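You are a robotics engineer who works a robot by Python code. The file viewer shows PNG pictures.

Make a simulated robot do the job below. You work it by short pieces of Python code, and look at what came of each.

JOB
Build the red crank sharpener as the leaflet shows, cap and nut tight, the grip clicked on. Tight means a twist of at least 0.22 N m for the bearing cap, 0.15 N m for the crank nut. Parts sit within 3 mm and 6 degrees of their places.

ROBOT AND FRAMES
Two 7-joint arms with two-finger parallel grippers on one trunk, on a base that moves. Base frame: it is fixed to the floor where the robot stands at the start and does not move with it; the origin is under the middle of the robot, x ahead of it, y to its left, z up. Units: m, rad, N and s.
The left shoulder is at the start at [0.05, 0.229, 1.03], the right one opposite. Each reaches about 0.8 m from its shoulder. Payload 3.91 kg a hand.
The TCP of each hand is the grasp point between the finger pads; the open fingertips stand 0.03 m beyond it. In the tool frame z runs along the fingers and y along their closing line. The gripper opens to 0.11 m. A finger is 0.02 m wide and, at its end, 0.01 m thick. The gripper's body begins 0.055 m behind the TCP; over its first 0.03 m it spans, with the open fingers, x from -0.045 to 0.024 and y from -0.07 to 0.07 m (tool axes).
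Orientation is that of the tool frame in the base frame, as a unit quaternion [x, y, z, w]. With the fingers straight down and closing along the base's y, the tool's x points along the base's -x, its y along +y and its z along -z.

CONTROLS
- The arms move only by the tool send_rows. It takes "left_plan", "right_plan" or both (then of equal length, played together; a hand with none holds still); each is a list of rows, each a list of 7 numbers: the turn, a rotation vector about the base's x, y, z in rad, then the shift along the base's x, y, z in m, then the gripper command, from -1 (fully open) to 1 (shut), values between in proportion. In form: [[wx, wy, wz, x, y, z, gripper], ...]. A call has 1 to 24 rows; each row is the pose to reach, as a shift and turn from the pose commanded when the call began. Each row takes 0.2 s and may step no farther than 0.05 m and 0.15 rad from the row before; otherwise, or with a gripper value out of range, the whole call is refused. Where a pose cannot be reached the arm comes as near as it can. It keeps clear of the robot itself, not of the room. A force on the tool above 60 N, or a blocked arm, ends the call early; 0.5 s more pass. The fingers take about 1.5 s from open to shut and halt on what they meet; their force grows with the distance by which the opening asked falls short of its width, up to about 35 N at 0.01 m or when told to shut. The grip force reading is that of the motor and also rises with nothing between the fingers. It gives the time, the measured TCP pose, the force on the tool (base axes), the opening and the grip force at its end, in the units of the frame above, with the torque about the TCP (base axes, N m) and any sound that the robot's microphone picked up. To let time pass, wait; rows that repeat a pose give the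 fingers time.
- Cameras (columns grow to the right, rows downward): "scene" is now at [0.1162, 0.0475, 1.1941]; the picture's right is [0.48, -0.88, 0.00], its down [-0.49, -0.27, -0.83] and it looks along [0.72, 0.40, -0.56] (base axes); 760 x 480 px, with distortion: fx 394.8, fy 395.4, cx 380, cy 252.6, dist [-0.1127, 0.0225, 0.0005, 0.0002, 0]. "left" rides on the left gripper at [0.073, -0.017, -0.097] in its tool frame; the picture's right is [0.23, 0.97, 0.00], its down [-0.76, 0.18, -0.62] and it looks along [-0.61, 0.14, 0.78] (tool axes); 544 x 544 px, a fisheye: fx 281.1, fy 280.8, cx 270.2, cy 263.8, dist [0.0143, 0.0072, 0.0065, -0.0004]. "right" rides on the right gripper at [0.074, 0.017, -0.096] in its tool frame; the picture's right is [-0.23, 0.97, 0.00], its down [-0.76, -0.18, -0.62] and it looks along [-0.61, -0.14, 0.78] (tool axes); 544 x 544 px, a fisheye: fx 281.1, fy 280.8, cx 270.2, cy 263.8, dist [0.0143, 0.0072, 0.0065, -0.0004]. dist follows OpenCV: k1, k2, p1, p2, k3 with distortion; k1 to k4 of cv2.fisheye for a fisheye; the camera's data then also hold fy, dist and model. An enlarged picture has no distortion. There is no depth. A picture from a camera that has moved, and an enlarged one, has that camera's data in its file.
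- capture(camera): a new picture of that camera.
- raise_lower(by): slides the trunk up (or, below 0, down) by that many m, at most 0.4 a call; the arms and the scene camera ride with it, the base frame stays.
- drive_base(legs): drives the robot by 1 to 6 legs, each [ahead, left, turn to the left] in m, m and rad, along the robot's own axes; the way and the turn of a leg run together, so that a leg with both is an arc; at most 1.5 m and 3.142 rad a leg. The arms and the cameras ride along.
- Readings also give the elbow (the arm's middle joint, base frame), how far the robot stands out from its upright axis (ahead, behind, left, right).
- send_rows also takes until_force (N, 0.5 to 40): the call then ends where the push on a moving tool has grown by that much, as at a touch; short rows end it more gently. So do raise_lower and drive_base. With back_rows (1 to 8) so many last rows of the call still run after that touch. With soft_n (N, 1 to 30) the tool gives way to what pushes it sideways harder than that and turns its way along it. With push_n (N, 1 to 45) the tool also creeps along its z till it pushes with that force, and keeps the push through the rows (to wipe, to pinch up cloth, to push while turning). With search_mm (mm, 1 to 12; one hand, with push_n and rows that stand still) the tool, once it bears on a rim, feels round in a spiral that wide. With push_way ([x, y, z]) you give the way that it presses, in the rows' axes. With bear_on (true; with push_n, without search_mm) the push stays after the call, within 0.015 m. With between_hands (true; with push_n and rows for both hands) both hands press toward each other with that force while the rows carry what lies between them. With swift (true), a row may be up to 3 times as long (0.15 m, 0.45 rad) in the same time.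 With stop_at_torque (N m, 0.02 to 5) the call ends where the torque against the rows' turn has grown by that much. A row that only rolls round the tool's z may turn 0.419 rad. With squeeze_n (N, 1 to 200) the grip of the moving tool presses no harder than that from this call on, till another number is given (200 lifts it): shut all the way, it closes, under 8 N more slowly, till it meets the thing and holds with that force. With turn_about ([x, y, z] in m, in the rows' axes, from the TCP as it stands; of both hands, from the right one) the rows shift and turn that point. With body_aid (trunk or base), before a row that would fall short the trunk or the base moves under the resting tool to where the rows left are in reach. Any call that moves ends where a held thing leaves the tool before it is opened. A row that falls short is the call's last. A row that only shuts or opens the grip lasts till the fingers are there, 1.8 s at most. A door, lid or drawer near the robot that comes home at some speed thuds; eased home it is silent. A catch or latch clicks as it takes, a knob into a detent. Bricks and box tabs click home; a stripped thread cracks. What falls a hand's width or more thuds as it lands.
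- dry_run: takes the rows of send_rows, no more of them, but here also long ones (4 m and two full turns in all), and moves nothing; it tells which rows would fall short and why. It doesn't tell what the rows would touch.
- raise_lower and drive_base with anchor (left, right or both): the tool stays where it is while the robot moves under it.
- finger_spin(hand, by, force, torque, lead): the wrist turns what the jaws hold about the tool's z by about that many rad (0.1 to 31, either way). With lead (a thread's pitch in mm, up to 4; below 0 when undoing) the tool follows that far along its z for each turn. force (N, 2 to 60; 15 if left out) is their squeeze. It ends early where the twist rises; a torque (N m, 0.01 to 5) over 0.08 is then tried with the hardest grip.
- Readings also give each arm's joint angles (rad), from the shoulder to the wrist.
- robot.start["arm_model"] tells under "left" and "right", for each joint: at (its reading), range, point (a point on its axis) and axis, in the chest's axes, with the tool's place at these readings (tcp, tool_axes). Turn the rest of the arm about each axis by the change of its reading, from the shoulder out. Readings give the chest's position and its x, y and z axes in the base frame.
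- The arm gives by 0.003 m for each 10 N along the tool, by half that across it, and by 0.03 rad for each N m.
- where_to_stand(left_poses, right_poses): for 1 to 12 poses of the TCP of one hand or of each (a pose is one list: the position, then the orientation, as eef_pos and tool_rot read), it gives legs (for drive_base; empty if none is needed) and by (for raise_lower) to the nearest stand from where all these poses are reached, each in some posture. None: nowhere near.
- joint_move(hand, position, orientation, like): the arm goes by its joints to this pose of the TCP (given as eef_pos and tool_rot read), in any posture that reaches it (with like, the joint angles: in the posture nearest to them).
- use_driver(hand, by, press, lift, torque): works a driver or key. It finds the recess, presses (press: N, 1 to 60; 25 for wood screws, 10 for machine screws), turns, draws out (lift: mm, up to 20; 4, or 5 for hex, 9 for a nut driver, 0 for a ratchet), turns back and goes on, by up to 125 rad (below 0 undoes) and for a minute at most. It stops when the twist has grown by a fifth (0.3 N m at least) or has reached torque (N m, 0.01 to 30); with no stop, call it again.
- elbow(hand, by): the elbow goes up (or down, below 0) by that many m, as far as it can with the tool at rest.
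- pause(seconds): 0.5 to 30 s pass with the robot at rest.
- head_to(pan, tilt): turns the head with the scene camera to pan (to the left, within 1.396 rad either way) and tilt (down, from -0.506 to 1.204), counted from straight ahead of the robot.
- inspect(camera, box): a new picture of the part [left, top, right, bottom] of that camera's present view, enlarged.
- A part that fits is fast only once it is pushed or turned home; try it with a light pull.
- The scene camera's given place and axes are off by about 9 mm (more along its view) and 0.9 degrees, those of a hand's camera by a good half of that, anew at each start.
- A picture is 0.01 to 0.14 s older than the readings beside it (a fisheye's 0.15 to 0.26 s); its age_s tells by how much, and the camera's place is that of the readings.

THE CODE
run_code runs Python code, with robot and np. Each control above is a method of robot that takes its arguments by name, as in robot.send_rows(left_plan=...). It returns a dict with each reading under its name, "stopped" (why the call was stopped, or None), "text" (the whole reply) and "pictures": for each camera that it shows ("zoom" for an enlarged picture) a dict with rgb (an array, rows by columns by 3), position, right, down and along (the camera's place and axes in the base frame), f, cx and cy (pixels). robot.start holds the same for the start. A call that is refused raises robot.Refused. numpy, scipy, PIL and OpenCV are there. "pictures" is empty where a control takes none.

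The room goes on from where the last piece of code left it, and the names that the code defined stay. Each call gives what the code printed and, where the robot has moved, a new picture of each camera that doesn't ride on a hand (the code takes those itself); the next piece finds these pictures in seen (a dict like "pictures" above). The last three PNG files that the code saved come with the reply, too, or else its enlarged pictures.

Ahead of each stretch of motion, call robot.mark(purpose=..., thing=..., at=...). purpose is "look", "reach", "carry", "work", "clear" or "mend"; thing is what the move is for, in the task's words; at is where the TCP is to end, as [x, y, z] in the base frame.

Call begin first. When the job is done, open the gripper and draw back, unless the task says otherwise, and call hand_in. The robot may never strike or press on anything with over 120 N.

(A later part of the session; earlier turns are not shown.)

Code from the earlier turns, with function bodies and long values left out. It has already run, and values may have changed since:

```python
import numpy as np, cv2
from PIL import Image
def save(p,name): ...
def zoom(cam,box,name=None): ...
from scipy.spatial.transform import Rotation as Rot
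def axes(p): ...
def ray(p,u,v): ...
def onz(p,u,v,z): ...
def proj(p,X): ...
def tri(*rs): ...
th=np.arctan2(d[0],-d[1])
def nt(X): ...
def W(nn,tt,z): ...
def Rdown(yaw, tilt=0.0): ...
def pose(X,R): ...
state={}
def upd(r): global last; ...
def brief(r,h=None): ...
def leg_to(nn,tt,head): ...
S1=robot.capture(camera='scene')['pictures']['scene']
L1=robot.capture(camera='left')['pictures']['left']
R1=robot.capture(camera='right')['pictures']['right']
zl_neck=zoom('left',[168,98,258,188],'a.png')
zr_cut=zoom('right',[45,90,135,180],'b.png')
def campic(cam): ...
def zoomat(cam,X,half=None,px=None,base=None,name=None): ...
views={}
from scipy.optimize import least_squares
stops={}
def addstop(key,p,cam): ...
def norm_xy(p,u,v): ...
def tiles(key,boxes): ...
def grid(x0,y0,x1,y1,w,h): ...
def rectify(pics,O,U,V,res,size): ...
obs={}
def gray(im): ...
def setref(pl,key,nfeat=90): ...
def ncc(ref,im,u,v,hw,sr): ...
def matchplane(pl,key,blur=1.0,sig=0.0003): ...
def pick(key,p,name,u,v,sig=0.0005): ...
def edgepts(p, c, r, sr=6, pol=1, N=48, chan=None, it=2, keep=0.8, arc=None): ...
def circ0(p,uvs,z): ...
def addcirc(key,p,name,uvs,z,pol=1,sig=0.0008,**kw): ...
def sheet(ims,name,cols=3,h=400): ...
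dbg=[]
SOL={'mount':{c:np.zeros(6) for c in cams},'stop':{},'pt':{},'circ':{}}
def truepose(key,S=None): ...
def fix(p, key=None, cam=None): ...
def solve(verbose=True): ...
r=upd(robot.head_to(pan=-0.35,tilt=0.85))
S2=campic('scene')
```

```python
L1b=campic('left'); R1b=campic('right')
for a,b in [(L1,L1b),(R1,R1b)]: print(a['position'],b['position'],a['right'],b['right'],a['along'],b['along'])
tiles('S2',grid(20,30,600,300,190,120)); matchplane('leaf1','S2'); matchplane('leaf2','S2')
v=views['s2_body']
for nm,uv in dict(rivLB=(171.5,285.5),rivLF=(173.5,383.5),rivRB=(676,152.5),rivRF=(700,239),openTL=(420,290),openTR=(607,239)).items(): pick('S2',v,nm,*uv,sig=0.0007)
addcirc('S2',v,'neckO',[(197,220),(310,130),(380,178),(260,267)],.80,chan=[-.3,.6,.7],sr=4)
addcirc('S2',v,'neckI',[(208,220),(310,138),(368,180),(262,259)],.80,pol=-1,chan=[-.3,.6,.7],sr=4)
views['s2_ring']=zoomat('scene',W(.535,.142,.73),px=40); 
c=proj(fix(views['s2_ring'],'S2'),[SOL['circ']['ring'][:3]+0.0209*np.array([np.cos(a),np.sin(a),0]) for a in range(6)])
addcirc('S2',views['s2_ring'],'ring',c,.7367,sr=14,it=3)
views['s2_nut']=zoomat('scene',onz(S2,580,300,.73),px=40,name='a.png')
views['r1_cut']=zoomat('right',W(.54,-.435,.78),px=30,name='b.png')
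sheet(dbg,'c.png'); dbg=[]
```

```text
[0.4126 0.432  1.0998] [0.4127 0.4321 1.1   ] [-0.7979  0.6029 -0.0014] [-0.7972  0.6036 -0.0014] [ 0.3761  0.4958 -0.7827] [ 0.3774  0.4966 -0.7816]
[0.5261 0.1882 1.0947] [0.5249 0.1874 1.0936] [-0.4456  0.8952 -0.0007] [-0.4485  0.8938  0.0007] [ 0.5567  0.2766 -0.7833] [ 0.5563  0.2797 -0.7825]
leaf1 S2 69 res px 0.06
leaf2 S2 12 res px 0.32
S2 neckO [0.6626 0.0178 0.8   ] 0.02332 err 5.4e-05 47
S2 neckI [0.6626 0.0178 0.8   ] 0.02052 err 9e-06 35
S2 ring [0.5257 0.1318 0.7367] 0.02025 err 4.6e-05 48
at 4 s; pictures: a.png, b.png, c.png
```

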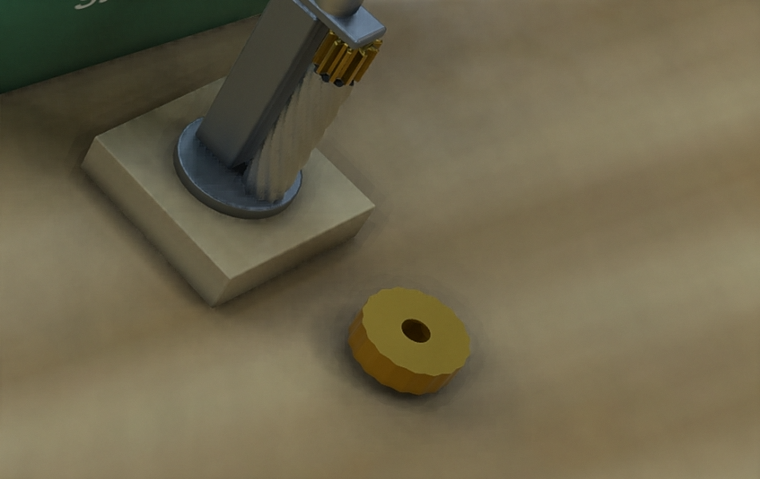

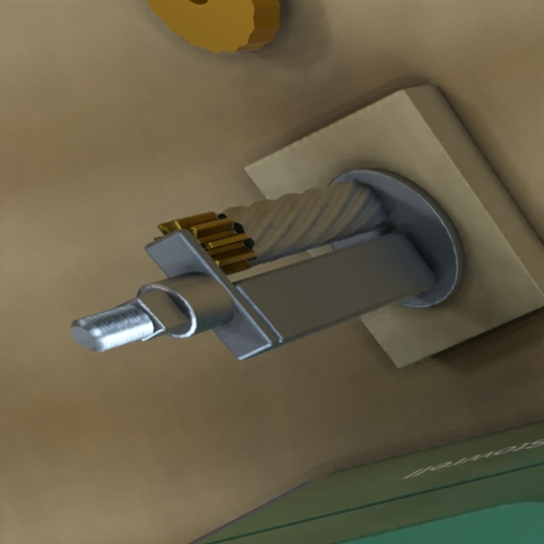

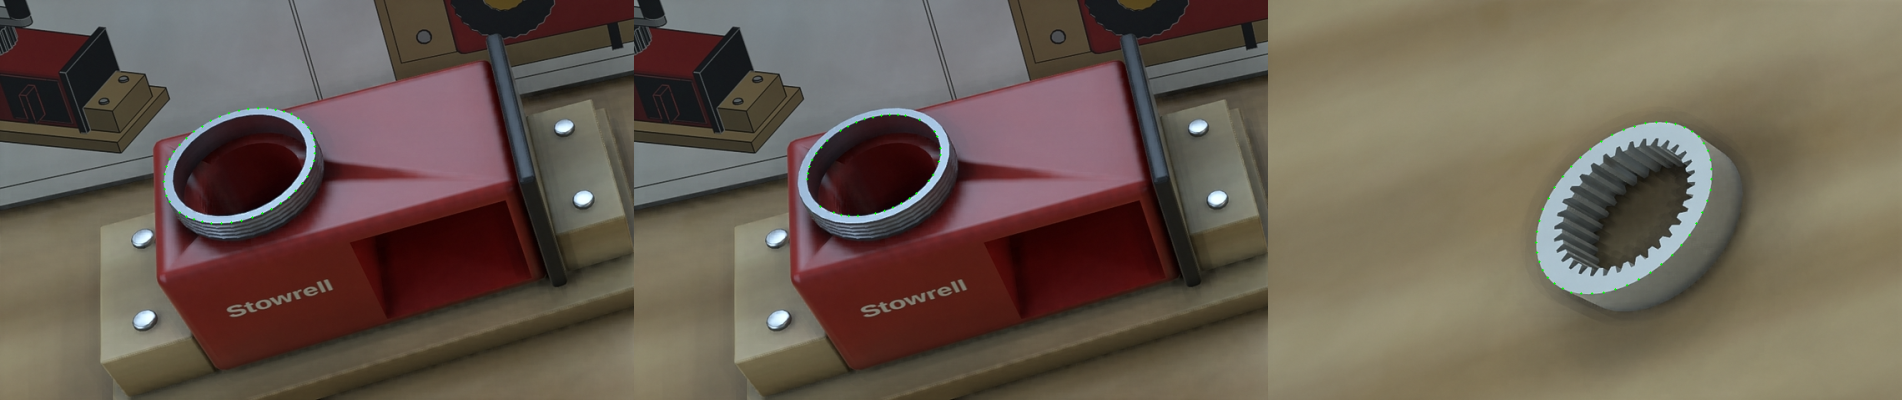

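```python
for k in stops: stops[k]['loose']=1.4 if k[1]!='0' else 3
pick('S2',views['s2_nut'],'nutTop',415.5,330.5,.0005); pick('R1',zr_cut,'nutTop',250,207.5,.0008)
v=views['s2_cut']; w=views['r1_cut']
pick('S2',v,'cutTip',470,79,.0005); pick('R1',w,'cutTip',83,337.5,.0008)
pick('S2',v,'blkFL',323,418,.0007); pick('R1',w,'blkFL',403,90,.001)
pick('S2',v,'blkFR',452.5,352.5,.0007); pick('R1',w,'blkFR',244,169,.001)
pick('S2',v,'blkBL',200.5,290,.0007); pick('R1',zr_cut,'blkBL',472,404,.0015)
solve()
v2=fix(v,'S2'); w2=fix(w,'R1')
tip=SOL['pt']['cutTip']
def zon(p,u,vv,xy):
    o,d=ray(p,u,vv); s=((np.array(xy[:2])-o[:2])@d[:2])/(d[:2]@d[:2]); X=o+s*d; return X[2],np.linalg.norm(X[:2]-xy[:2])
print('sq top',zon(v2,447,115,tip),'shoulder',zon(v2,437,137,tip),'plate',zon(v2,419,167,tip),'disc top',zon(v2,330,311,tip))
print('table under block',zon(v2,306,443,SOL['pt']['blkFL']),zon(v2,187,314,SOL['pt']['blkBL']))
big=cv2.resize(v['rgb'][50:270,340:510],None,fx=4,fy=4,interpolation=cv2.INTER_CUBIC); Image.fromarray(big).save('a.png')
big=cv2.resize(w['rgb'][190:380,50:310],None,fx=4,fy=4,interpolation=cv2.INTER_CUBIC); Image.fromarray(big).save('b.png')
```

```text
cost 99.5 bad {'R1': 1.4}
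scene mount mm/mrad [ -6.7  -8.6 -11.1  -1.5   1.1  -2.6] sd [1.3 2.2 2.2 2.4 2.9 2.7]
left mount mm/mrad [-4.2 -5.4  4.8  1.8  4.4  2.7] sd [1.5 2.2 2.8 2.2 2.6 2.8]
right mount mm/mrad [-1.   1.6  4.8  4.2  6.7  3.3] sd [1.7 2.2 2.7 2.4 2.7 2.8]
stop {'L0': array([ 0.4,  0.3, -0.3,  2.2,  0.2, 10.4]), 'S0': array([ 0.2, -1.6,  0. ,  0.1,  1.8, -0.5]), 'S1': array([-0. ,  0.9, -0.1,  1.2, -0.6, -0.4])}
neckI nt [0.6771 0.0293 0.7969] r 0.02137 sd [2.3 2.2 3.4 0.1]
neckO nt [0.6771 0.0293 0.7969] r 0.02429 sd [2.3 2.2 3.4 0.1]
ring nt [0.5332 0.1472 0.7323] r 0.02105 sd [1.7 2.1 3.6 0.1]
baseFR [ 0.6332 -0.0942  0.7234]
blkBL [ 0.568  -0.4084  0.7282]
blkFL [ 0.5116 -0.4041  0.7459]
blkFR [ 0.517  -0.4491  0.7478]
capTop [0.9022 0.3642 0.7421]
crankHole [0.5157 0.4532 0.723 ]
crankPin [0.5101 0.4085 0.7384]
cutTip [ 0.537  -0.422   0.8462]
gripTop [0.7769 0.4935 0.7467]
nutTop [ 0.4917 -0.4491  0.7266]
openTL [0.6458 0.0008 0.7799]
openTR [ 0.6499 -0.0511  0.7757]
redTip [0.4694 0.3843 0.7568]
rivLB [0.695  0.0766 0.7516]
rivLF [0.6593 0.0764 0.7509]
rivRB [ 0.6951 -0.0757  0.7527]
rivRF [ 0.66   -0.076   0.7515]
sq top (np.float64(0.8315444249499513), np.float64(0.0008831213648324374)) shoulder (np.float64(0.8238438504500458), np.float64(0.0002947829605332189)) plate (np.float64(0.8124242579631757), np.float64(0.0003264545150194663)) disc top (np.float64(0.7509235161623049), np.float64(0.0010555931333637214))
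table under block (np.float64(0.7310117644724167), np.float64(0.001289037661585801)) (np.float64(0.7160462464089412), np.float64(0.0004136870539205944))
at 4 s; pictures: a.png, b.png
```

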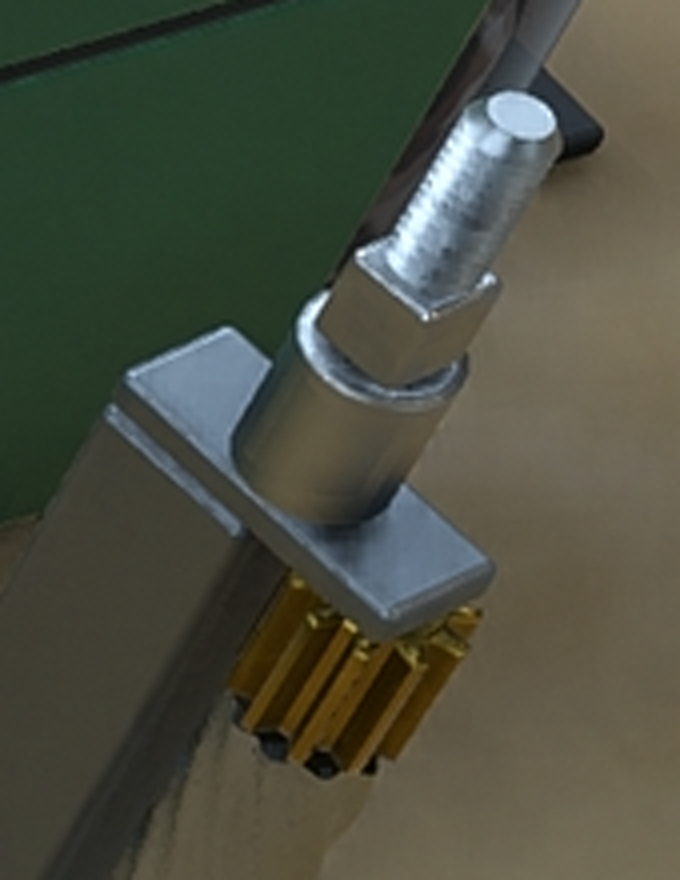

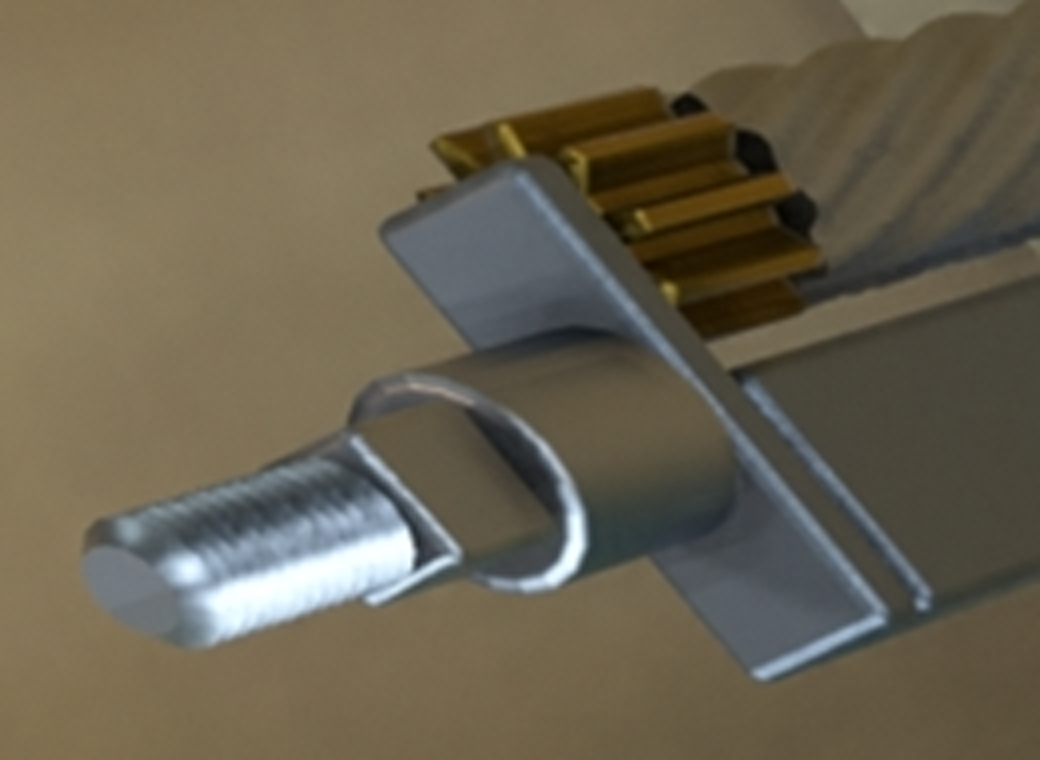

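```python
print({k:v for k,v in w.items() if k!='rgb'})
print(norm_xy(w,403,90),norm_xy(zr_cut,388,268)); print(norm_xy(w,244,169),norm_xy(zr_cut,283,322)); print(norm_xy(w,83,337.5),norm_xy(zr_cut,187,433))
zc2=fix(zr_cut,'R1')
for z in (.73,):
    print('S2',[nt(onz(v2,*uv,z)) for uv in [(323,418),(452.5,352.5),(200.5,290)]])
    print('R1',[nt(onz(zc2,*uv,z)) for uv in [(388,268),(283,322),(472,404),(380,446)]])
    print('R1w',[nt(onz(w2,*uv,z)) for uv in [(403,90),(244,169),(397,368)]])
print({k:v for k,v in views['s2_cut'].items() if k!='rgb'})
print({k:v for k,v in views['s2_nut'].items() if k!='rgb'})
print(norm_xy(views['s2_cut'],323,418),norm_xy(views['s2_nut'],230,277))
```

```text
{'position': array([0.5249, 0.1874, 1.0936]), 'right': array([-0.4485,  0.8938,  0.0007]), 'down': array([0.6996, 0.3506, 0.6227]), 'along': array([ 0.5563,  0.2797, -0.7825]), 'f': 1265.7, 'cx': 1368.4, 'cy': 927.0, 'age_s': 0.2, 'cam': 'right', 'tcp': (array([0.5925, 0.2214, 0.9986]), array([-0.339,  0.941,  0.   ,  0.001]))}
[-0.7627 -0.6613] [-0.7253 -0.6332]
[-0.8884 -0.5989] [-0.8527 -0.5677]
[-1.0156 -0.4658] [-0.9693 -0.4329]
S2 [array([ 0.5184, -0.4135,  0.73  ]), array([ 0.5247, -0.4616,  0.73  ]), array([ 0.567, -0.407,  0.73 ])]
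R1 [array([ 0.5191, -0.41  ,  0.73  ]), array([ 0.5258, -0.4607,  0.73  ]), array([ 0.5678, -0.4075,  0.73  ]), array([ 0.574 , -0.4546,  0.73  ])]
R1w [array([ 0.5103, -0.4163,  0.73  ]), array([ 0.516 , -0.4653,  0.73  ]), array([ 0.5646, -0.4601,  0.73  ])]
{'position': array([0.3035, 0.1339, 1.1707]), 'right': array([ 0.3363, -0.9417,  0.    ]), 'down': array([-0.7065, -0.2523, -0.6612]), 'along': array([ 0.6226,  0.2224, -0.7502]), 'f': 1957.2, 'cx': -575.7, 'cy': 136.2, 'age_s': 0.021, 'cam': 'scene', 'tcp': None}
{'position': array([0.3035, 0.1339, 1.1707]), 'right': array([ 0.3363, -0.9417,  0.    ]), 'down': array([-0.7065, -0.2523, -0.6612]), 'along': array([ 0.6226,  0.2224, -0.7502]), 'f': 2154.0, 'cx': -758.0, 'cy': -32.6, 'age_s': 0.021, 'cam': 'scene', 'tcp': None}
[0.4592 0.144 ] [0.4587 0.1437]
at 4 s; pictures: none, as the robot has not moved
```

```python
for a,b in [(L1,L1b),(R1,R1b)]:
    A=gray(a['rgb']).astype(np.uint8);B=gray(b['rgb']).astype(np.uint8)
    P=cv2.goodFeaturesToTrack(A,12,.05,40); Q,s,e=cv2.calcOpticalFlowPyrLK(A,B,P,None); print(np.c_[P[:,0],(Q-P)[:,0]].round(1).tolist())
for k in ['L1','R1']: stops[k]['loose']=25
stops['S1']['loose']=5
addstop('L2',L1b,'left'); addstop('R2',R1b,'right'); stops['L2']['loose']=stops['R2']['loose']=1.4
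tiles('L2',grid(0,120,350,360,140,140)); tiles('R2',grid(0,180,544,340,140,140))
for k in ['L2','R2']: matchplane('leaf1',k); matchplane('leaf2',k)
for nm in ['cutTip','blkFL','blkFR']: obs[('R2',nm)]=obs.pop(('R1',nm))
pick('R1',zr_cut,'cutTip',187,433,.001); pick('R1',zr_cut,'blkFL',388,268,.001); pick('R1',zr_cut,'blkFR',283,322,.001)
solve()
def autocirc(key,name,px=None,half=None,pol=1,chan=None,sr=10,**kw):
    c=SOL['circ'][name]; p=zoomat(stops[key]['cam'],c[:3],px=px,half=half or c[3]*1.5,base=fix(stops[key]['pic'],key))
    uv=proj(fix(p,key),[c[:3]+c[3]*np.array([np.cos(a),np.sin(a),0]) for a in range(6)])
    addcirc(key,p,name,uv,c[2],pol=pol,chan=chan,sr=sr,it=3,**kw); return p
for k in ['L2','R2']:
    autocirc(k,'ring'); autocirc(k,'neckI',pol=-1,chan=[-.3,.6,.7],sr=7)
autocirc('L2','neckO',chan=[-.3,.6,.7],sr=7)
sheet(dbg,'a.png'); dbg=[]
solve()
```

```text
[[14.0, 467.0, 0.0, -0.10000000149011612], [467.0, 146.0, -2.4000000953674316, -0.20000000298023224], [52.0, 359.0, -0.20000000298023224, 0.10000000149011612], [418.0, 126.0, -2.5, -0.6000000238418579], [325.0, 330.0, -4.599999904632568, -1.100000023841858], [167.0, 290.0, -4.5, -2.299999952316284], [14.0, 248.0, -3.4000000953674316, -2.5999999046325684], [309.0, 510.0, 0.20000000298023224, -0.0], [436.0, 205.0, -3.0, -0.30000001192092896], [244.0, 225.0, -3.9000000953674316, -1.2999999523162842], [525.0, 468.0, 0.0, -0.30000001192092896], [253.0, 158.0, -2.0999999046325684, -1.7000000476837158]]
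[[9.0, 460.0, 0.20000000298023224, 0.0], [527.0, 340.0, -0.0, 0.30000001192092896], [375.0, 185.0, -3.0999999046325684, -2.5999999046325684], [204.0, 499.0, -0.20000000298023224, -0.0], [15.0, 284.0, -5.400000095367432, -4.300000190734863], [488.0, 242.0, -3.700000047683716, -0.8999999761581421], [168.0, 114.0, -5.0, -4.400000095367432], [88.0, 221.0, -6.099999904632568, -5.0], [65.0, 164.0, -6.0, -5.599999904632568], [79.0, 112.0, -4.5, -4.900000095367432], [255.0, 476.0, -0.0, -0.0], [419.0, 277.0, -0.4000000059604645, 0.0]]
leaf1 L2 40 res px 0.2
leaf2 L2 11 res px 0.3
leaf1 R2 23 res px 0.37
leaf2 R2 13 res px 0.13
cost 55.1 bad {}
scene mount mm/mrad [ -6.7  -5.7 -12.2  -0.6   8.    4.2] sd [1.8 2.5 2.7 2.9 3.2 3.2]
left mount mm/mrad [-4.6 -6.6  3.5  2.3  4.7  3.7] sd [1.7 2.6 3.  2.3 2.7 2.8]
right mount mm/mrad [1.7 3.8 4.4 3.2 7.4 2.6] sd [2.  2.6 3.  2.6 2.8 2.9]
stop {'L1': array([  1.3,  -2.6,  -0.4,  -0.8,  -1. , -10.4]), 'R1': array([ -2.3,  -6.4,  -1. ,  -1.5,   1.9, -10.6]), 'S1': array([-0. ,  2.4,  0.8, -0.6, -2.6, -0.9])}
neckI nt [0.6741 0.0252 0.7987] r 0.02124 sd [2.6 2.4 3.5 0.1]
neckO nt [0.6741 0.0252 0.7987] r 0.02414 sd [2.6 2.4 3.5 0.1]
ring nt [0.5323 0.1437 0.7348] r 0.0209 sd [2.  2.2 3.7 0.1]
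baseFR [ 0.6293 -0.0972  0.7257]
blkBL [ 0.5615 -0.409   0.73  ]
blkFL [ 0.5127 -0.4131  0.7303]
blkFR [ 0.5188 -0.463   0.7296]
capTop [0.9005 0.3554 0.7447]
crankHole [0.5179 0.4476 0.7254]
crankPin [0.5118 0.4033 0.7407]
cutTip [ 0.5397 -0.4357  0.8314]
gripTop [0.7775 0.485  0.7491]
nutTop [ 0.4851 -0.4487  0.7285]
openTL [ 0.6427 -0.0028  0.7819]
openTR [ 0.6459 -0.0543  0.7782]
redTip [0.4712 0.3797 0.759 ]
rivLB [0.6923 0.072  0.7537]
rivLF [0.6569 0.0722 0.753 ]
rivRB [ 0.6906 -0.0792  0.7553]
rivRF [ 0.6562 -0.0792  0.7535]
L2 ring [0.5345 0.1482 0.7348] 0.02121 err 1.6e-05 46
L2 neckI [0.6793 0.0276 0.7987] 0.02185 err 3.3e-05 46
R2 ring [0.5277 0.1383 0.7348] 0.02071 err 9.5e-05 48
R2 neckI [0.6687 0.0215 0.7987] 0.02118 err 5.1e-05 48
L2 neckO [0.6793 0.0276 0.7987] 0.02474 err 3.7e-05 44
cost 58.7 bad {}
scene mount mm/mrad [ -6.7  -5.8 -12.2  -1.1   8.2   4.1] sd [1.8 2.5 2.7 2.8 3.2 3.1]
left mount mm/mrad [-4.6 -6.8  3.6  2.7  4.6  3.7] sd [1.7 2.6 3.  2.2 2.6 2.8]
right mount mm/mrad [1.7 3.9 4.5 4.1 7.1 2.4] sd [2.  2.7 3.  2.4 2.7 2.8]
stop {'L1': array([  1.3,  -2.6,  -0.4,  -0.8,  -0.9, -10.4]), 'R1': array([ -2.5,  -6.5,  -1.1,  -1.2,   1.5, -10.7]), 'S1': array([ 0. ,  2.4,  0.8, -0.5, -2.2, -0.9])}
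neckI nt [0.6738 0.0251 0.7986] r 0.02125 sd [2.6 2.4 3.5 0.1]
neckO nt [0.6738 0.0251 0.7986] r 0.02411 sd [2.6 2.4 3.5 0.1]
ring nt [0.532  0.1436 0.7347] r 0.02089 sd [2.  2.2 3.7 0.1]
baseFR [ 0.629  -0.0972  0.7257]
blkBL [ 0.5612 -0.409   0.73  ]
blkFL [ 0.5123 -0.4131  0.7304]
blkFR [ 0.5185 -0.463   0.7296]
capTop [0.9002 0.3552 0.7444]
crankHole [0.5176 0.4474 0.7253]
crankPin [0.5116 0.4032 0.7406]
cutTip [ 0.5394 -0.4358  0.8314]
gripTop [0.7772 0.4848 0.7488]
nutTop [ 0.4848 -0.4486  0.7286]
openTL [ 0.6424 -0.0029  0.7818]
openTR [ 0.6456 -0.0544  0.7781]
redTip [0.4709 0.3796 0.7589]
rivLB [0.692  0.0719 0.7536]
rivLF [0.6565 0.0721 0.7529]
rivRB [ 0.6903 -0.0793  0.7552]
rivRF [ 0.6558 -0.0793  0.7534]
at 4 s; pictures: a.png
```

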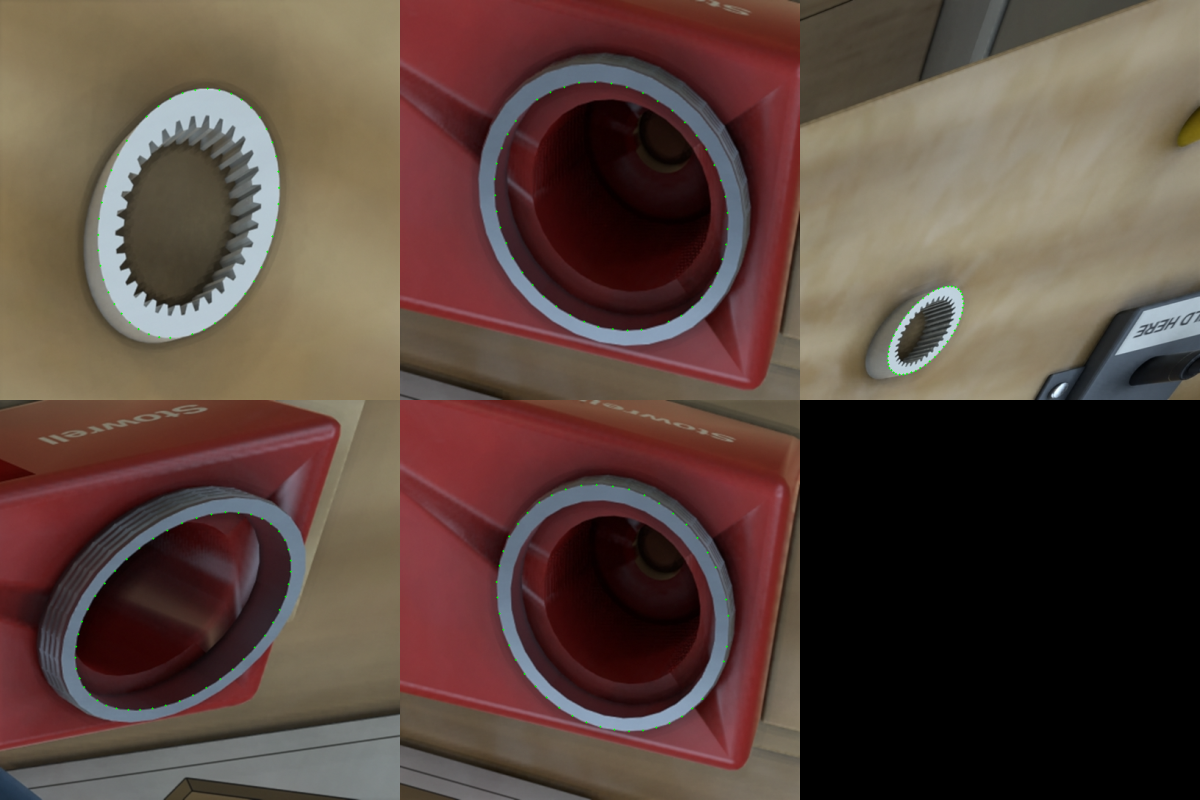

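```python
N=SOL['circ']['neckI'][:3]
def axcirc(p,uvs,xy,z0):
    f=least_squares(lambda x:[np.linalg.norm(onz(p,u,v,x[0])[:2]-xy[:2])-x[1] for u,v in uvs],[z0,0.015],x_scale=1e-3); return f.x,np.abs(f.fun).max()
zn=fix(zl_neck,'L1')
print('bore top',axcirc(zn,[(227,290),(290,214),(380,300),(315,379),(250,345),(355,240)],N,.785))
print('seat outer',axcirc(zn,[(203,280),(215,335),(255,380),(310,396),(360,375)],N,.785))
print('bush',axcirc(zn,[(314,245),(338,277),(320,268),(358,268)],N,.735))
print('floor',axcirc(zn,[(272,250),(290,295),(335,318),(370,310)],N,.735))
zr_=fix(views['s1_ring'],'S1'); print('ring bottom',axcirc(zr_,[(375,390),(330,377),(420,385),(460,356),(300,345)],SOL['circ']['ring'],.717))
v2=fix(views['s2_cut'],'S2'); w2=fix(views['r1_cut'],'R2'); tip=SOL['pt']['cutTip']
a4=lambda x,y:(340+x/4-.375,50+y/4-.375); b4=lambda x,y:(50+x/4-.375,190+y/4-.375)
cor={}
for nm,pa,pb in [('plFL',(385,618),(520,170)),('plFR',(494,565),(383,232)),('plBL',(125,378),(880,615)),('plBR',(228,326),(760,678)),('sqFL',(428,318),(353,438)),('sqBL',(358,253),(455,555))]:
    X,e=tri(ray(v2,*a4(*pa)),ray(w2,*b4(*pb))); cor[nm]=nt(X); print(nm,nt(X),np.round(e,4))
d=(cor['plFL']+cor['plFR']-cor['plBL']-cor['plBR']); print('pinion dir deg (nt)',np.degrees(np.arctan2(d[1],d[0]))%360, 'len',np.linalg.norm(d)/2,'wid',np.linalg.norm(cor['plFL']-cor['plFR']))
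print('shoulder',axcirc(v2,[a4(*q) for q in [(298,330),(335,385),(400,404),(455,385),(467,360)]],tip,.81))
print('journal foot',axcirc(v2,[a4(*q) for q in [(232,450),(265,500),(330,525),(385,510)]],tip,.80))
print('disc top',axcirc(v2,[(275,305),(297,338),(345,355),(380,343),(285,281)],tip,.735))
print('disc bot',axcirc(v2,[(271,315),(295,347),(340,365),(375,353)],tip,.73))
print('table',zon(v2,306,443,SOL['pt']['blkFL']),zon(v2,187,314,SOL['pt']['blkBL']))
```

```text
bore top (array([0.7869, 0.0168]), np.float64(0.0005966672346957996))
seat outer (array([0.7951, 0.0192]), np.float64(0.0007654899638054186))
bush (array([0.7359, 0.0067]), np.float64(0.0011831836740633685))
floor (array([0.7419, 0.0155]), np.float64(0.0005236019296352597))
ring bottom (array([0.7186, 0.0219]), np.float64(0.0003641545023778531))
plFL [ 0.5278 -0.4323  0.7976] [0.0001 0.0001]
plFR [ 0.5287 -0.4412  0.7982] [0.0002 0.0002]
plBL [ 0.5502 -0.4296  0.798 ] [0.0001 0.0001]
plBR [ 0.5515 -0.4385  0.7981] [0.0002 0.0002]
sqFL [ 0.5363 -0.4332  0.8171] [0.0001 0.0001]
sqBL [ 0.542  -0.432   0.8177] [0.0001 0.0001]
pinion dir deg (nt) 186.82063977013567 len 0.02274246629461125 wid 0.008884635476232984
shoulder (array([0.81 , 0.005]), np.float64(0.0002982941027700097))
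journal foot (array([0.7984, 0.005 ]), np.float64(8.26902327145159e-06))
disc top (array([0.7343, 0.015 ]), np.float64(0.000445193140269572))
disc bot (array([0.7308, 0.0154]), np.float64(0.00022854567829697775))
table (np.float64(0.7187482932580203), np.float64(0.0003251375106560186)) (np.float64(0.717686311276222), np.float64(0.0005533263359401593))
at 4 s; pictures: none, as the robot has not moved
```

```python
from scipy.spatial.transform import Slerp
from scipy.interpolate import CubicSpline, PchipInterpolator
def G(w): return float(np.clip(1-2*w/0.11,-1,1))
def Rd(deg,tilt=0): return Rdown(th+np.radians(deg),np.radians(tilt))
cmd={h:dict(p=np.array(state[h+'_eef_pos']),R=Rot.from_quat(state[h+'_tool_rot']),g=-1.0) for h in ['left','right']}
cmd['left']['p']=np.array([0.4585,0.4907,1.003]); cmd['right']['p']=np.array([0.5927,0.2215,0.9977])
def curve(h,wps,rad=0.03):
    # dense path through waypoints (p,R,g) with rounded corners
    c=cmd[h]; P=[c['p']];Q=[c['R']];Gs=[c['g']]
    for w in wps:
        P.append(np.array(w[0],float) if w[0] is not None else P[-1]); Q.append(w[1] if len(w)>1 and w[1] is not None else Q[-1]); Gs.append(w[2] if len(w)>2 and w[2] is not None else Gs[-1])
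    L=[max(np.linalg.norm(P[i+1]-P[i]),(Q[i+1]*Q[i].inv()).magnitude()/3.0,1e-5) for i in range(len(P)-1)]
    s=np.r_[0,np.cumsum(L)]; ss=np.linspace(0,s[-1],400); P=np.array(P)
    pp=np.c_[[np.interp(ss,s,P[:,k]) for k in range(3)]].T
    for i in range(1,len(P)-1):
        r=min(rad,L[i-1]/2,L[i]/2); m=abs(ss-s[i])<r; u=((ss[m]-s[i]+r)/(2*r))[:,None]
        a=P[i]+(P[i-1]-P[i])*r/L[i-1]; b=P[i]+(P[i+1]-P[i])*r/L[i]; pp[m]=(1-u)**2*a+2*u*(1-u)*P[i]+u*u*b
    return dict(s=ss,p=pp,sl=Slerp(s,Rot.concatenate(Q)),sk=s,g=Gs,len=s[-1])
def ease(N):
    u=np.arange(1,N+1)/N; v=np.minimum(1,np.minimum((np.arange(N)+.75)/2.5,(N-np.arange(N)-.25)/2.5)); return np.cumsum(v)/v.sum()
def rows_for(h,cv,N):
    c=cmd[h]; out=[]
    for f in ease(N):
        x=min(f*cv['len'],cv['len']); p=np.array([np.interp(x,cv['s'],cv['p'][:,k]) for k in range(3)])
        out.append([*(cv['sl'](x)*c['R'].inv()).as_rotvec(),*(p-c['p']),float(np.interp(x,cv['sk'],cv['g']))])
    return [[float(a) for a in r] for r in out]
def okrows(rows,step):
    a=np.vstack([np.zeros(7),rows]); return np.linalg.norm(np.diff(a[:,3:6],axis=0),axis=1).max()<=step and (Rot.from_rotvec(a[1:,:3])*Rot.from_rotvec(a[:-1,:3]).inv()).magnitude().max()<=min(0.145,step*3.6)
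def plan(step=0.04,rad=0.03,hold=0,minN=2,**hw):
    cv={h:curve(h,w,rad) for h,w in hw.items()}
    for N in range(minN,200):
        rows={h:rows_for(h,cv[h],N) for h in cv}
        if all(okrows(r,step) for r in rows.values()): break
    return {h:r+[r[-1]]*hold for h,r in rows.items()}
def send(rows,show=True,**kw):
    N=len(next(iter(rows.values())))
    nchunk=int(np.ceil(N/24)); size=int(np.ceil(N/nchunk)); base={h:(cmd[h]['p'].copy(),cmd[h]['R']) for h in rows}
    for i in range(0,N,size):
        a={}
        for h,rr in rows.items():
            a[h+'_plan']=[[*map(float,(Rot.from_rotvec(q[:3])*base[h][1]*cmd[h]['R'].inv()).as_rotvec()),*map(float,np.array(q[3:6])+base[h][0]-cmd[h]['p']),q[6]] for q in rr[i:i+size]]
        r=upd(robot.send_rows(**a,**kw))
        for h in rows:
            q=a[h+'_plan'][-1]; c=cmd[h]; c['g']=q[6]
            pe=c['p']+np.array(q[3:6]); Re=Rot.from_rotvec(q[:3])*c['R']; pm=np.array(r[h+'_eef_pos']); Rm=Rot.from_quat(r[h+'_tool_rot'])
            if r['stopped'] or any(k in kw for k in('push_n','soft_n','search_mm','turn_about','body_aid')) or np.linalg.norm(pe-pm)>0.004: c['p']=pm; c['R']=Rm if (Rm*Re.inv()).magnitude()>0.012 else Re
            else: c['p']=pe+0.25*(pm-pe); c['R']=Re
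            if show: print(h,'err mm (nt)',np.round(nt(pm-pe)*1e3,1),'rot err mrad',np.round(nt((Rm*Re.inv()).as_rotvec())*1e3,1))
        if r['stopped']: break
    if show:
        for h in rows: brief(r,h)
        ex=[l for l in r['text'].split('\n') if not any(l.startswith(s) for s in('clock','left_','right_','trunk travel','robot x','stands out','chest','head pan'))]
        if ex: print('TEXT',ex)
    return r
def move(step=0.04,rad=0.03,hold=0,minN=2,kw={},**hw): return send(plan(step,rad,hold,minN,**hw),**kw)
def dry(**hw):
    a={h+'_plan':[[*map(float,(w[1]*cmd[h]['R'].inv()).as_rotvec()),*map(float,w[0]-cmd[h]['p']),cmd[h]['g']] for w in ws] for h,ws in hw.items()}
    r=robot.dry_run(**a); print(r['text']); return r
for y0 in (7,-40):
    r=dry(right=[(W(.539,-.436,.885),Rd(y0)),(W(.539,-.436,.83),Rd(y0)),(W(.539,-.436,.92),Rd(y0)),(W(.674,.025,.93),Rd(y0+83)),(W(.674,.025,.835),Rd(y0+83))])
print(r.keys())
r=dry(left=[(W(.532,.144,.93),Rd(0)),(W(.532,.144,.755),Rd(0)),(W(.532,.144,.9),Rd(0)),(W(.674,.025,.9),Rd(0)),(W(.674,.025,.83),Rd(0))])
```

```text
right hand would fall short: row 4, 5 (row 4: joint 7 at its end (1 is at the shoulder); short by 0.112 m and 0.349 rad; the last pose is in reach with the trunk moved by 0.1 m; with body_aid the robot looks for a place from which the rows are in reach)
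right hand would fall short: row 4, 5 (row 4: the arm would meet the other arm; short by 0.037 m and 0.105 rad; the last pose is in reach with the trunk moved by 0.1 m; with body_aid the robot looks for a place from which the rows are in reach)
dict_keys(['stopped', 'text', 'right hand would fall short', 'pictures'])
every row is in reach
at 4 s; pictures: scene
```

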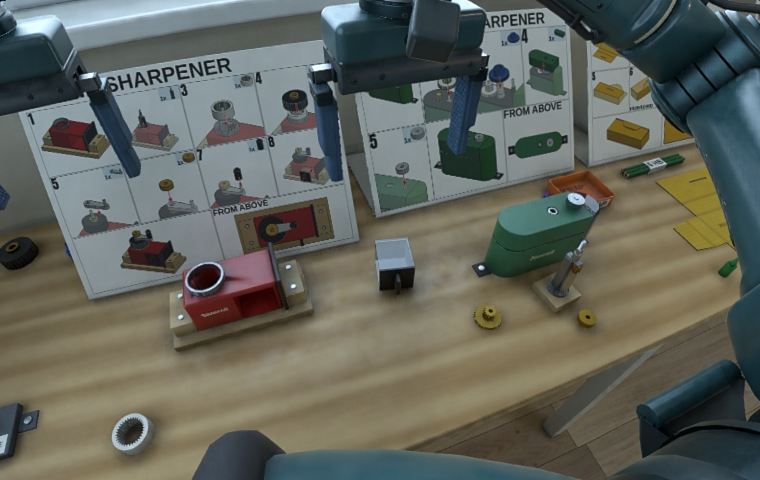

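```python
for y0 in (-40,-60):
    Lp=(W(.525,.16,.93),Rd(0))
    r=dry(right=[(W(.539,-.436,.885),Rd(y0)),(W(.539,-.436,.83),Rd(y0)),(W(.539,-.436,.92),Rd(y0)),(W(.674,.025,.93),Rd(y0+83)),(W(.674,.025,.835),Rd(y0+83))],left=[Lp]*5)
```

```text
every row is in reach
every row is in reach
at 4 s; pictures: scene
```

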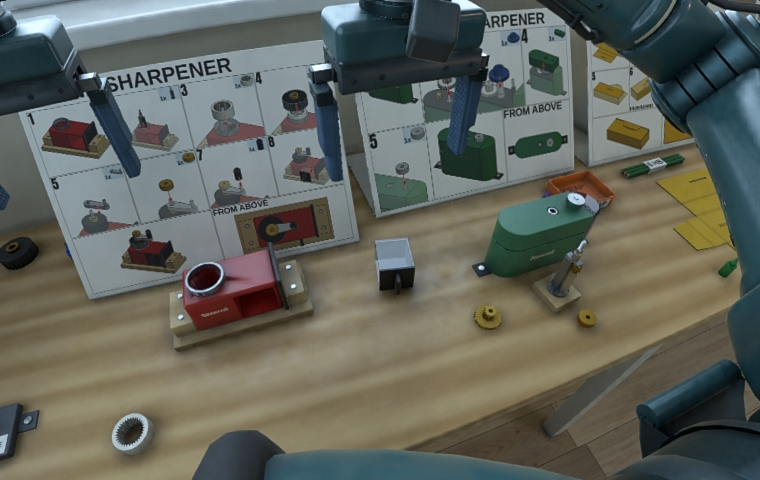

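```python
def mk(purpose,thing,at): robot.mark(purpose=purpose,thing=thing,at=[float(a) for a in at])
tip=SOL['pt']['cutTip']
mk('reach','cutter unit',[tip[0],tip[1],.83])
r=move(right=[(np.array([tip[0],tip[1],.882]),Rd(-45),G(.04))],left=[(W(.53,.15,.93),Rd(0),G(.07))],hold=2)
def newstop(key,cam):
    p=campic(cam); addstop(key,p,cam); stops[key]['loose']=1.4; return p
R3=newstop('R3','right'); L3=newstop('L3','left'); S3=newstop('S3','scene')
save(R3,'a.png'); save(L3,'b.png')
views['r3_cut']=zoomat('right',[tip[0],tip[1],.80],half=.04,base=fix(R3,'R3'),name='c.png')
```

```text
right err mm (nt) [-0.8 -0.6  0.1] rot err mrad [2.5 5.8 2.5]
left err mm (nt) [-0.   0.  -1.1] rot err mrad [2.6 1.2 2.4]
stopped: None clock 6.4
right pos [0.6932, 0.0014, 0.8821] nt [ 0.5387 -0.4363  0.8821] rot [0.05, 0.999, -0.001, -0.003] F [-0.1, -0.3, -1.4] M [0.01, 0.02, -0.01] w 0.0399 gf 0.1 q [1.592, 1.557, -1.443, 2.175, -1.48, 1.695, -1.726] elb [0.5994, -0.2801, 1.033]
stopped: None clock 6.4
left pos [0.3165, 0.4508, 0.9289] nt [0.53   0.15   0.9289] rot [-0.336, 0.942, 0.001, -0.001] F [0.3, -0.1, -0.2] M [0.0, -0.01, -0.03] w 0.0695 gf 0.1 q [1.696, 1.023, -1.365, 2.292, 1.831, -1.761, 1.293] elb [0.0657, 0.6046, 1.0602]
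TEXT ["left joints allow a turn about the tool's z of: [4.189, -1.745]", "right joints allow a turn about the tool's z of: [4.712, -1.222]"]
at 6 s; pictures: scene, a.png, b.png, c.png
```

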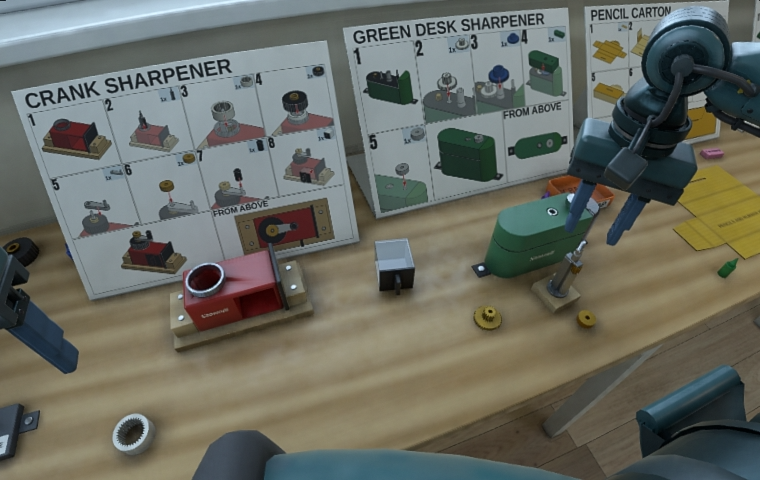

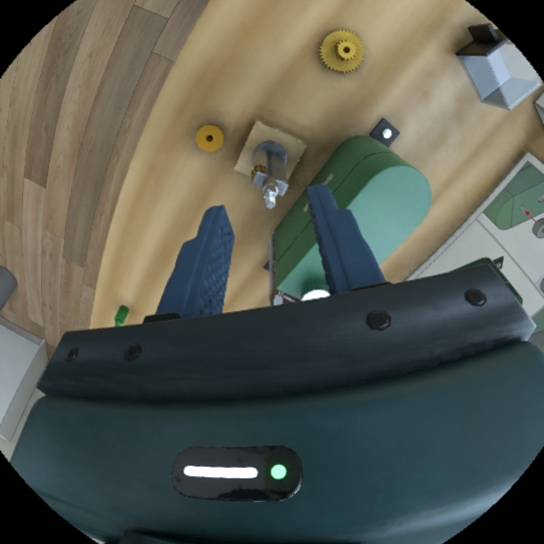

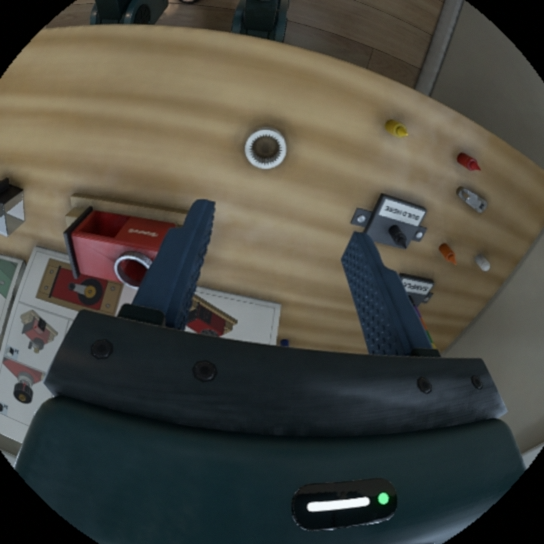

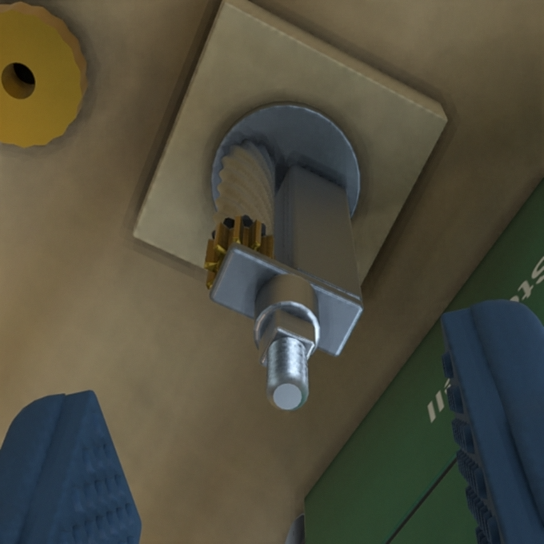

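```python
w=views['r3_cut']
pick('R3',w,'cutTip',287,396.5,.0008); pick('R3',w,'blkFR',134,236,.0015); pick('R3',w,'blkBL',445,120,.002)
for k in [('R1','blkBL'),('S2','blkBL'),('R3','blkBL')]: obs.pop(k,None)
views['r3_nut']=zoomat('right',SOL['pt']['nutTop'],px=30,base=fix(R3,'R3'),name='a.png')
tiles('R3',grid(400,130,544,300,100,100)); matchplane('leaf2','R3')
tiles('L3',grid(0,230,300,440,120,120)); matchplane('leaf1','L3')
tiles('S3',grid(20,10,600,300,190,120)); matchplane('leaf1','S3'); matchplane('leaf2','S3')
autocirc('L3','ring')
views['l3_body']=zoomat('left',W(.665,0.0,.77),half=.06,base=fix(L3,'L3'),name='b.png')
p=zoom('scene',[115,100,185,160],'c.png')
```

```text
leaf2 R3 10 res px 0.41
leaf1 L3 17 res px 0.35
leaf1 S3 78 res px 0.07
leaf2 S3 12 res px 0.3
L3 ring [0.5361 0.1465 0.7347] 0.0213 err 1.5e-05 47
at 6 s; pictures: a.png, b.png, c.png
```

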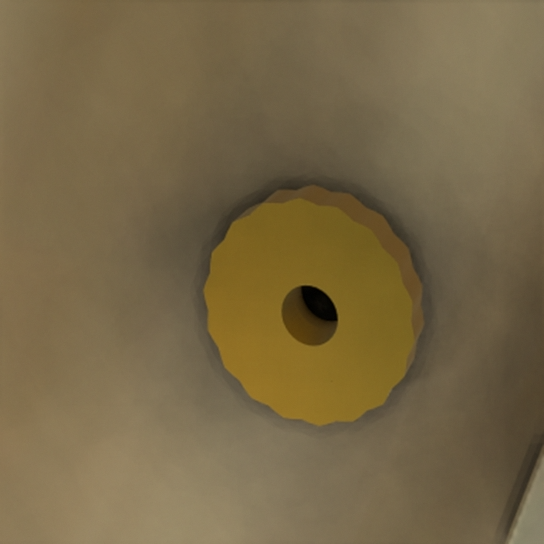

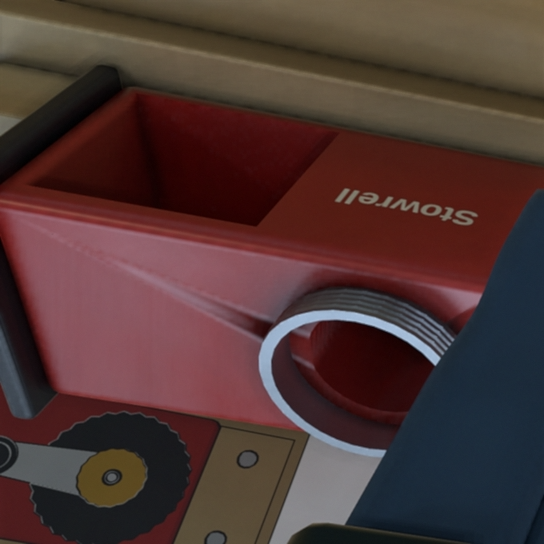

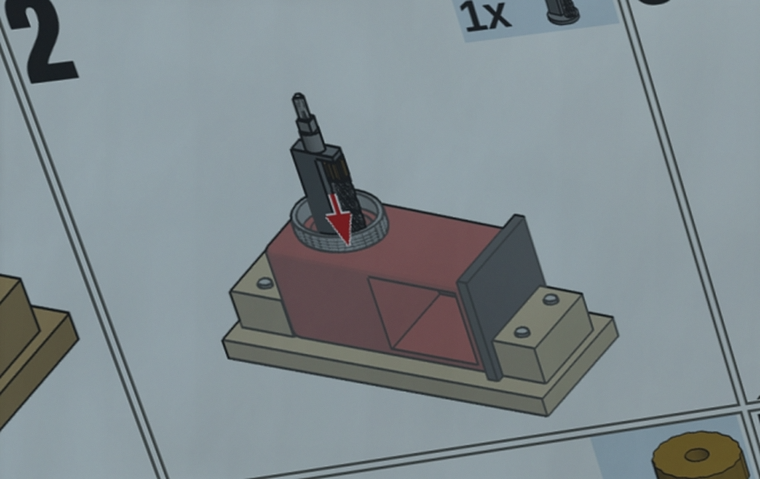

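```python
pick('R3',views['r3_nut'],'nutTop',310,315.5,.0006)
for nm in ['nutTop','cutTip','blkFL','blkFR','rivLB','rivLF','rivRB','rivRF','openTL','openTR']: obs[('S3',nm)]=obs[('S2',nm)]
A=gray(S2['rgb']).astype(np.uint8);B=gray(S3['rgb']).astype(np.uint8)
P=np.array([[[205,277]],[[132,433]],[[487,317]],[[395,265]],[[270,230]]],np.float32); Q,s,e=cv2.calcOpticalFlowPyrLK(A,B,P,None); print((Q-P)[:,0].round(2).tolist())
v=views['l3_body']; pick('L3',v,'openTL',257,227,.001); pick('L3',v,'openTR',29,186,.001)
pick('L3',v,'openBL',339,131.5,.001); pick('S2',views['s2_body'],'openBL',463,381,.001); pick('S1',views['s1_body'],'openBL',275,320,.001)
solve()
def toolpose(key):
    # nominal tool pose that goes with a hand camera's given pose (same reading noise)
    s=stops[key]; h=s['cam']; Rc,tc=NOM[h]; Rt=s['A']@Rc.T; pt=s['pos']-Rt@tc
    d=SOL['stop'].get(key,np.zeros(6)); Rt2=Rot.from_rotvec(d[3:]).as_matrix()@Rt
    return s['pos']+d[:3]-Rt2@tc,Rt2
def nomcam(sg):
    al=np.array([-0.606,0.1415*sg,0.7828]); al/=np.linalg.norm(al); rt=np.array([0.2275*sg,0.9738,0]); rt-=al*(al@rt); rt/=np.linalg.norm(rt)
    return np.array([rt,np.cross(al,rt),al]).T
NOM={'left':(nomcam(1),np.array([.073,-.017,-.097])),'right':(nomcam(-1),np.array([.074,.017,-.096]))}
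for k in ['R2','R3','L2','L3']: p_,R_=toolpose(k); print(k,nt(p_),Rot.from_matrix(R_).as_quat())
def draw(p,lines,name=None,col=(0,255,0)):
    im=p['rgb'].copy()
    for L in lines:
        q=proj(p,L); cv2.polylines(im,[np.round(q*16).astype(np.int32)],False,col,1,cv2.LINE_AA,4)
    if name: Image.fromarray(im).save(name)
    return im
def fingerlines(pt,Rt,w):
    out=[]
    for s in (1,-1):
        out.append([pt+Rt@np.array(a) for a in [(.01,s*w/2,0),(.01,s*w/2,.03),(-.01,s*w/2,.03),(-.01,s*w/2,0)]])
        out.append([pt+Rt@np.array(a) for a in [(.01,s*w/2,.03),(.01,s*(w/2+.01),.03),(-.01,s*(w/2+.01),.03),(-.01,s*w/2,.03)]])
    return out
pt,Rt=toolpose('R3')
p=zoomat('right',pt+Rt@[0,0,.025],half=.04,base=fix(R3,'R3')); views['r3_f']=p; draw(fix(p,'R3'),fingerlines(pt,Rt,.04),'a.png')
p=zoomat('scene',pt+Rt@[0,0,.03],half=.045,base=fix(S3,'S3')); views['s3_f']=p; draw(fix(p,'S3'),fingerlines(pt,Rt,.04),'b.png')
pt,Rt=toolpose('L3')
p=zoomat('left',pt+Rt@[0,0,.025],half=.055,base=fix(L3,'L3')); views['l3_f']=p; draw(fix(p,'L3'),fingerlines(pt,Rt,.0697),'c.png')
```

```text
[[0.23000000417232513, 0.7599999904632568], [0.5, 0.36000001430511475], [-0.23000000417232513, 0.49000000953674316], [-0.5799999833106995, 0.7099999785423279], [-0.019999999552965164, 0.6899999976158142]]
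cost 81.6 bad {}
scene mount mm/mrad [ -4.8  -6.4 -11.6   0.5   7.6   2.5] sd [1.2 2.3 2.5 2.3 2.5 2.5]
left mount mm/mrad [-5.8 -5.1  4.5  2.9  5.2  1.6] sd [1.3 2.2 2.7 1.9 2.1 2.3]
right mount mm/mrad [-0.3  6.1  5.9  5.   8.   0.6] sd [1.2 2.2 2.7 1.9 2.3 2.3]
stop {'L0': array([ 0.6, -0.9, -0.1,  0.1, -0.9,  1.1]), 'L1': array([  1.6,  -2.9,  -0.9,  -1. ,  -1.1, -10.3]), 'R1': array([ -2.3,  -6.4,  -1.1,  -1.7,   0.1, -10.7]), 'S1': array([-0.2,  1.4,  1.2, -2.5, -1.4, -0.2]), 'S2': array([ 0.5,  0.4,  0.8, -0.9,  1. , -0.1])}
neckI nt [0.6764 0.0236 0.797 ] r 0.02136 sd [1.6 1.6 3.3 0.1]
neckO nt [0.6764 0.0236 0.797 ] r 0.02424 sd [1.6 1.6 3.3 0.1]
ring nt [0.5337 0.1423 0.7326] r 0.02098 sd [1.4 1.6 3.4 0.1]
baseFR [ 0.6317 -0.0996  0.7238]
blkFL [ 0.5149 -0.4175  0.7294]
blkFR [ 0.5213 -0.4676  0.7285]
capTop [0.9034 0.3558 0.7421]
crankHole [0.5186 0.4477 0.7228]
crankPin [0.5126 0.4033 0.7382]
cutTip [ 0.5423 -0.4401  0.8307]
gripTop [0.7795 0.4858 0.7464]
nutTop [ 0.4873 -0.4527  0.7279]
openBL [ 0.6446 -0.0046  0.7332]
openTL [ 0.645  -0.0046  0.7803]
openTR [ 0.6467 -0.0564  0.7786]
redTip [0.4718 0.3795 0.7566]
rivLB [0.6945 0.0705 0.7522]
rivLF [0.6589 0.0707 0.7515]
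rivRB [ 0.693  -0.0813  0.7541]
rivRF [ 0.6586 -0.0815  0.752 ]
R2 [ 0.6002 -0.2019  0.9977] [-0.3404  0.9403  0.0002  0.0005]
R3 [ 0.5391 -0.4361  0.8828] [ 0.0487  0.9988 -0.     -0.003 ]
L2 [0.6658 0.092  1.0025] [-0.3396  0.9406 -0.0001  0.0009]
L3 [0.5307 0.1504 0.9289] [-0.3358  0.9419  0.0003 -0.0005]
at 6 s; pictures: a.png, b.png, c.png
```

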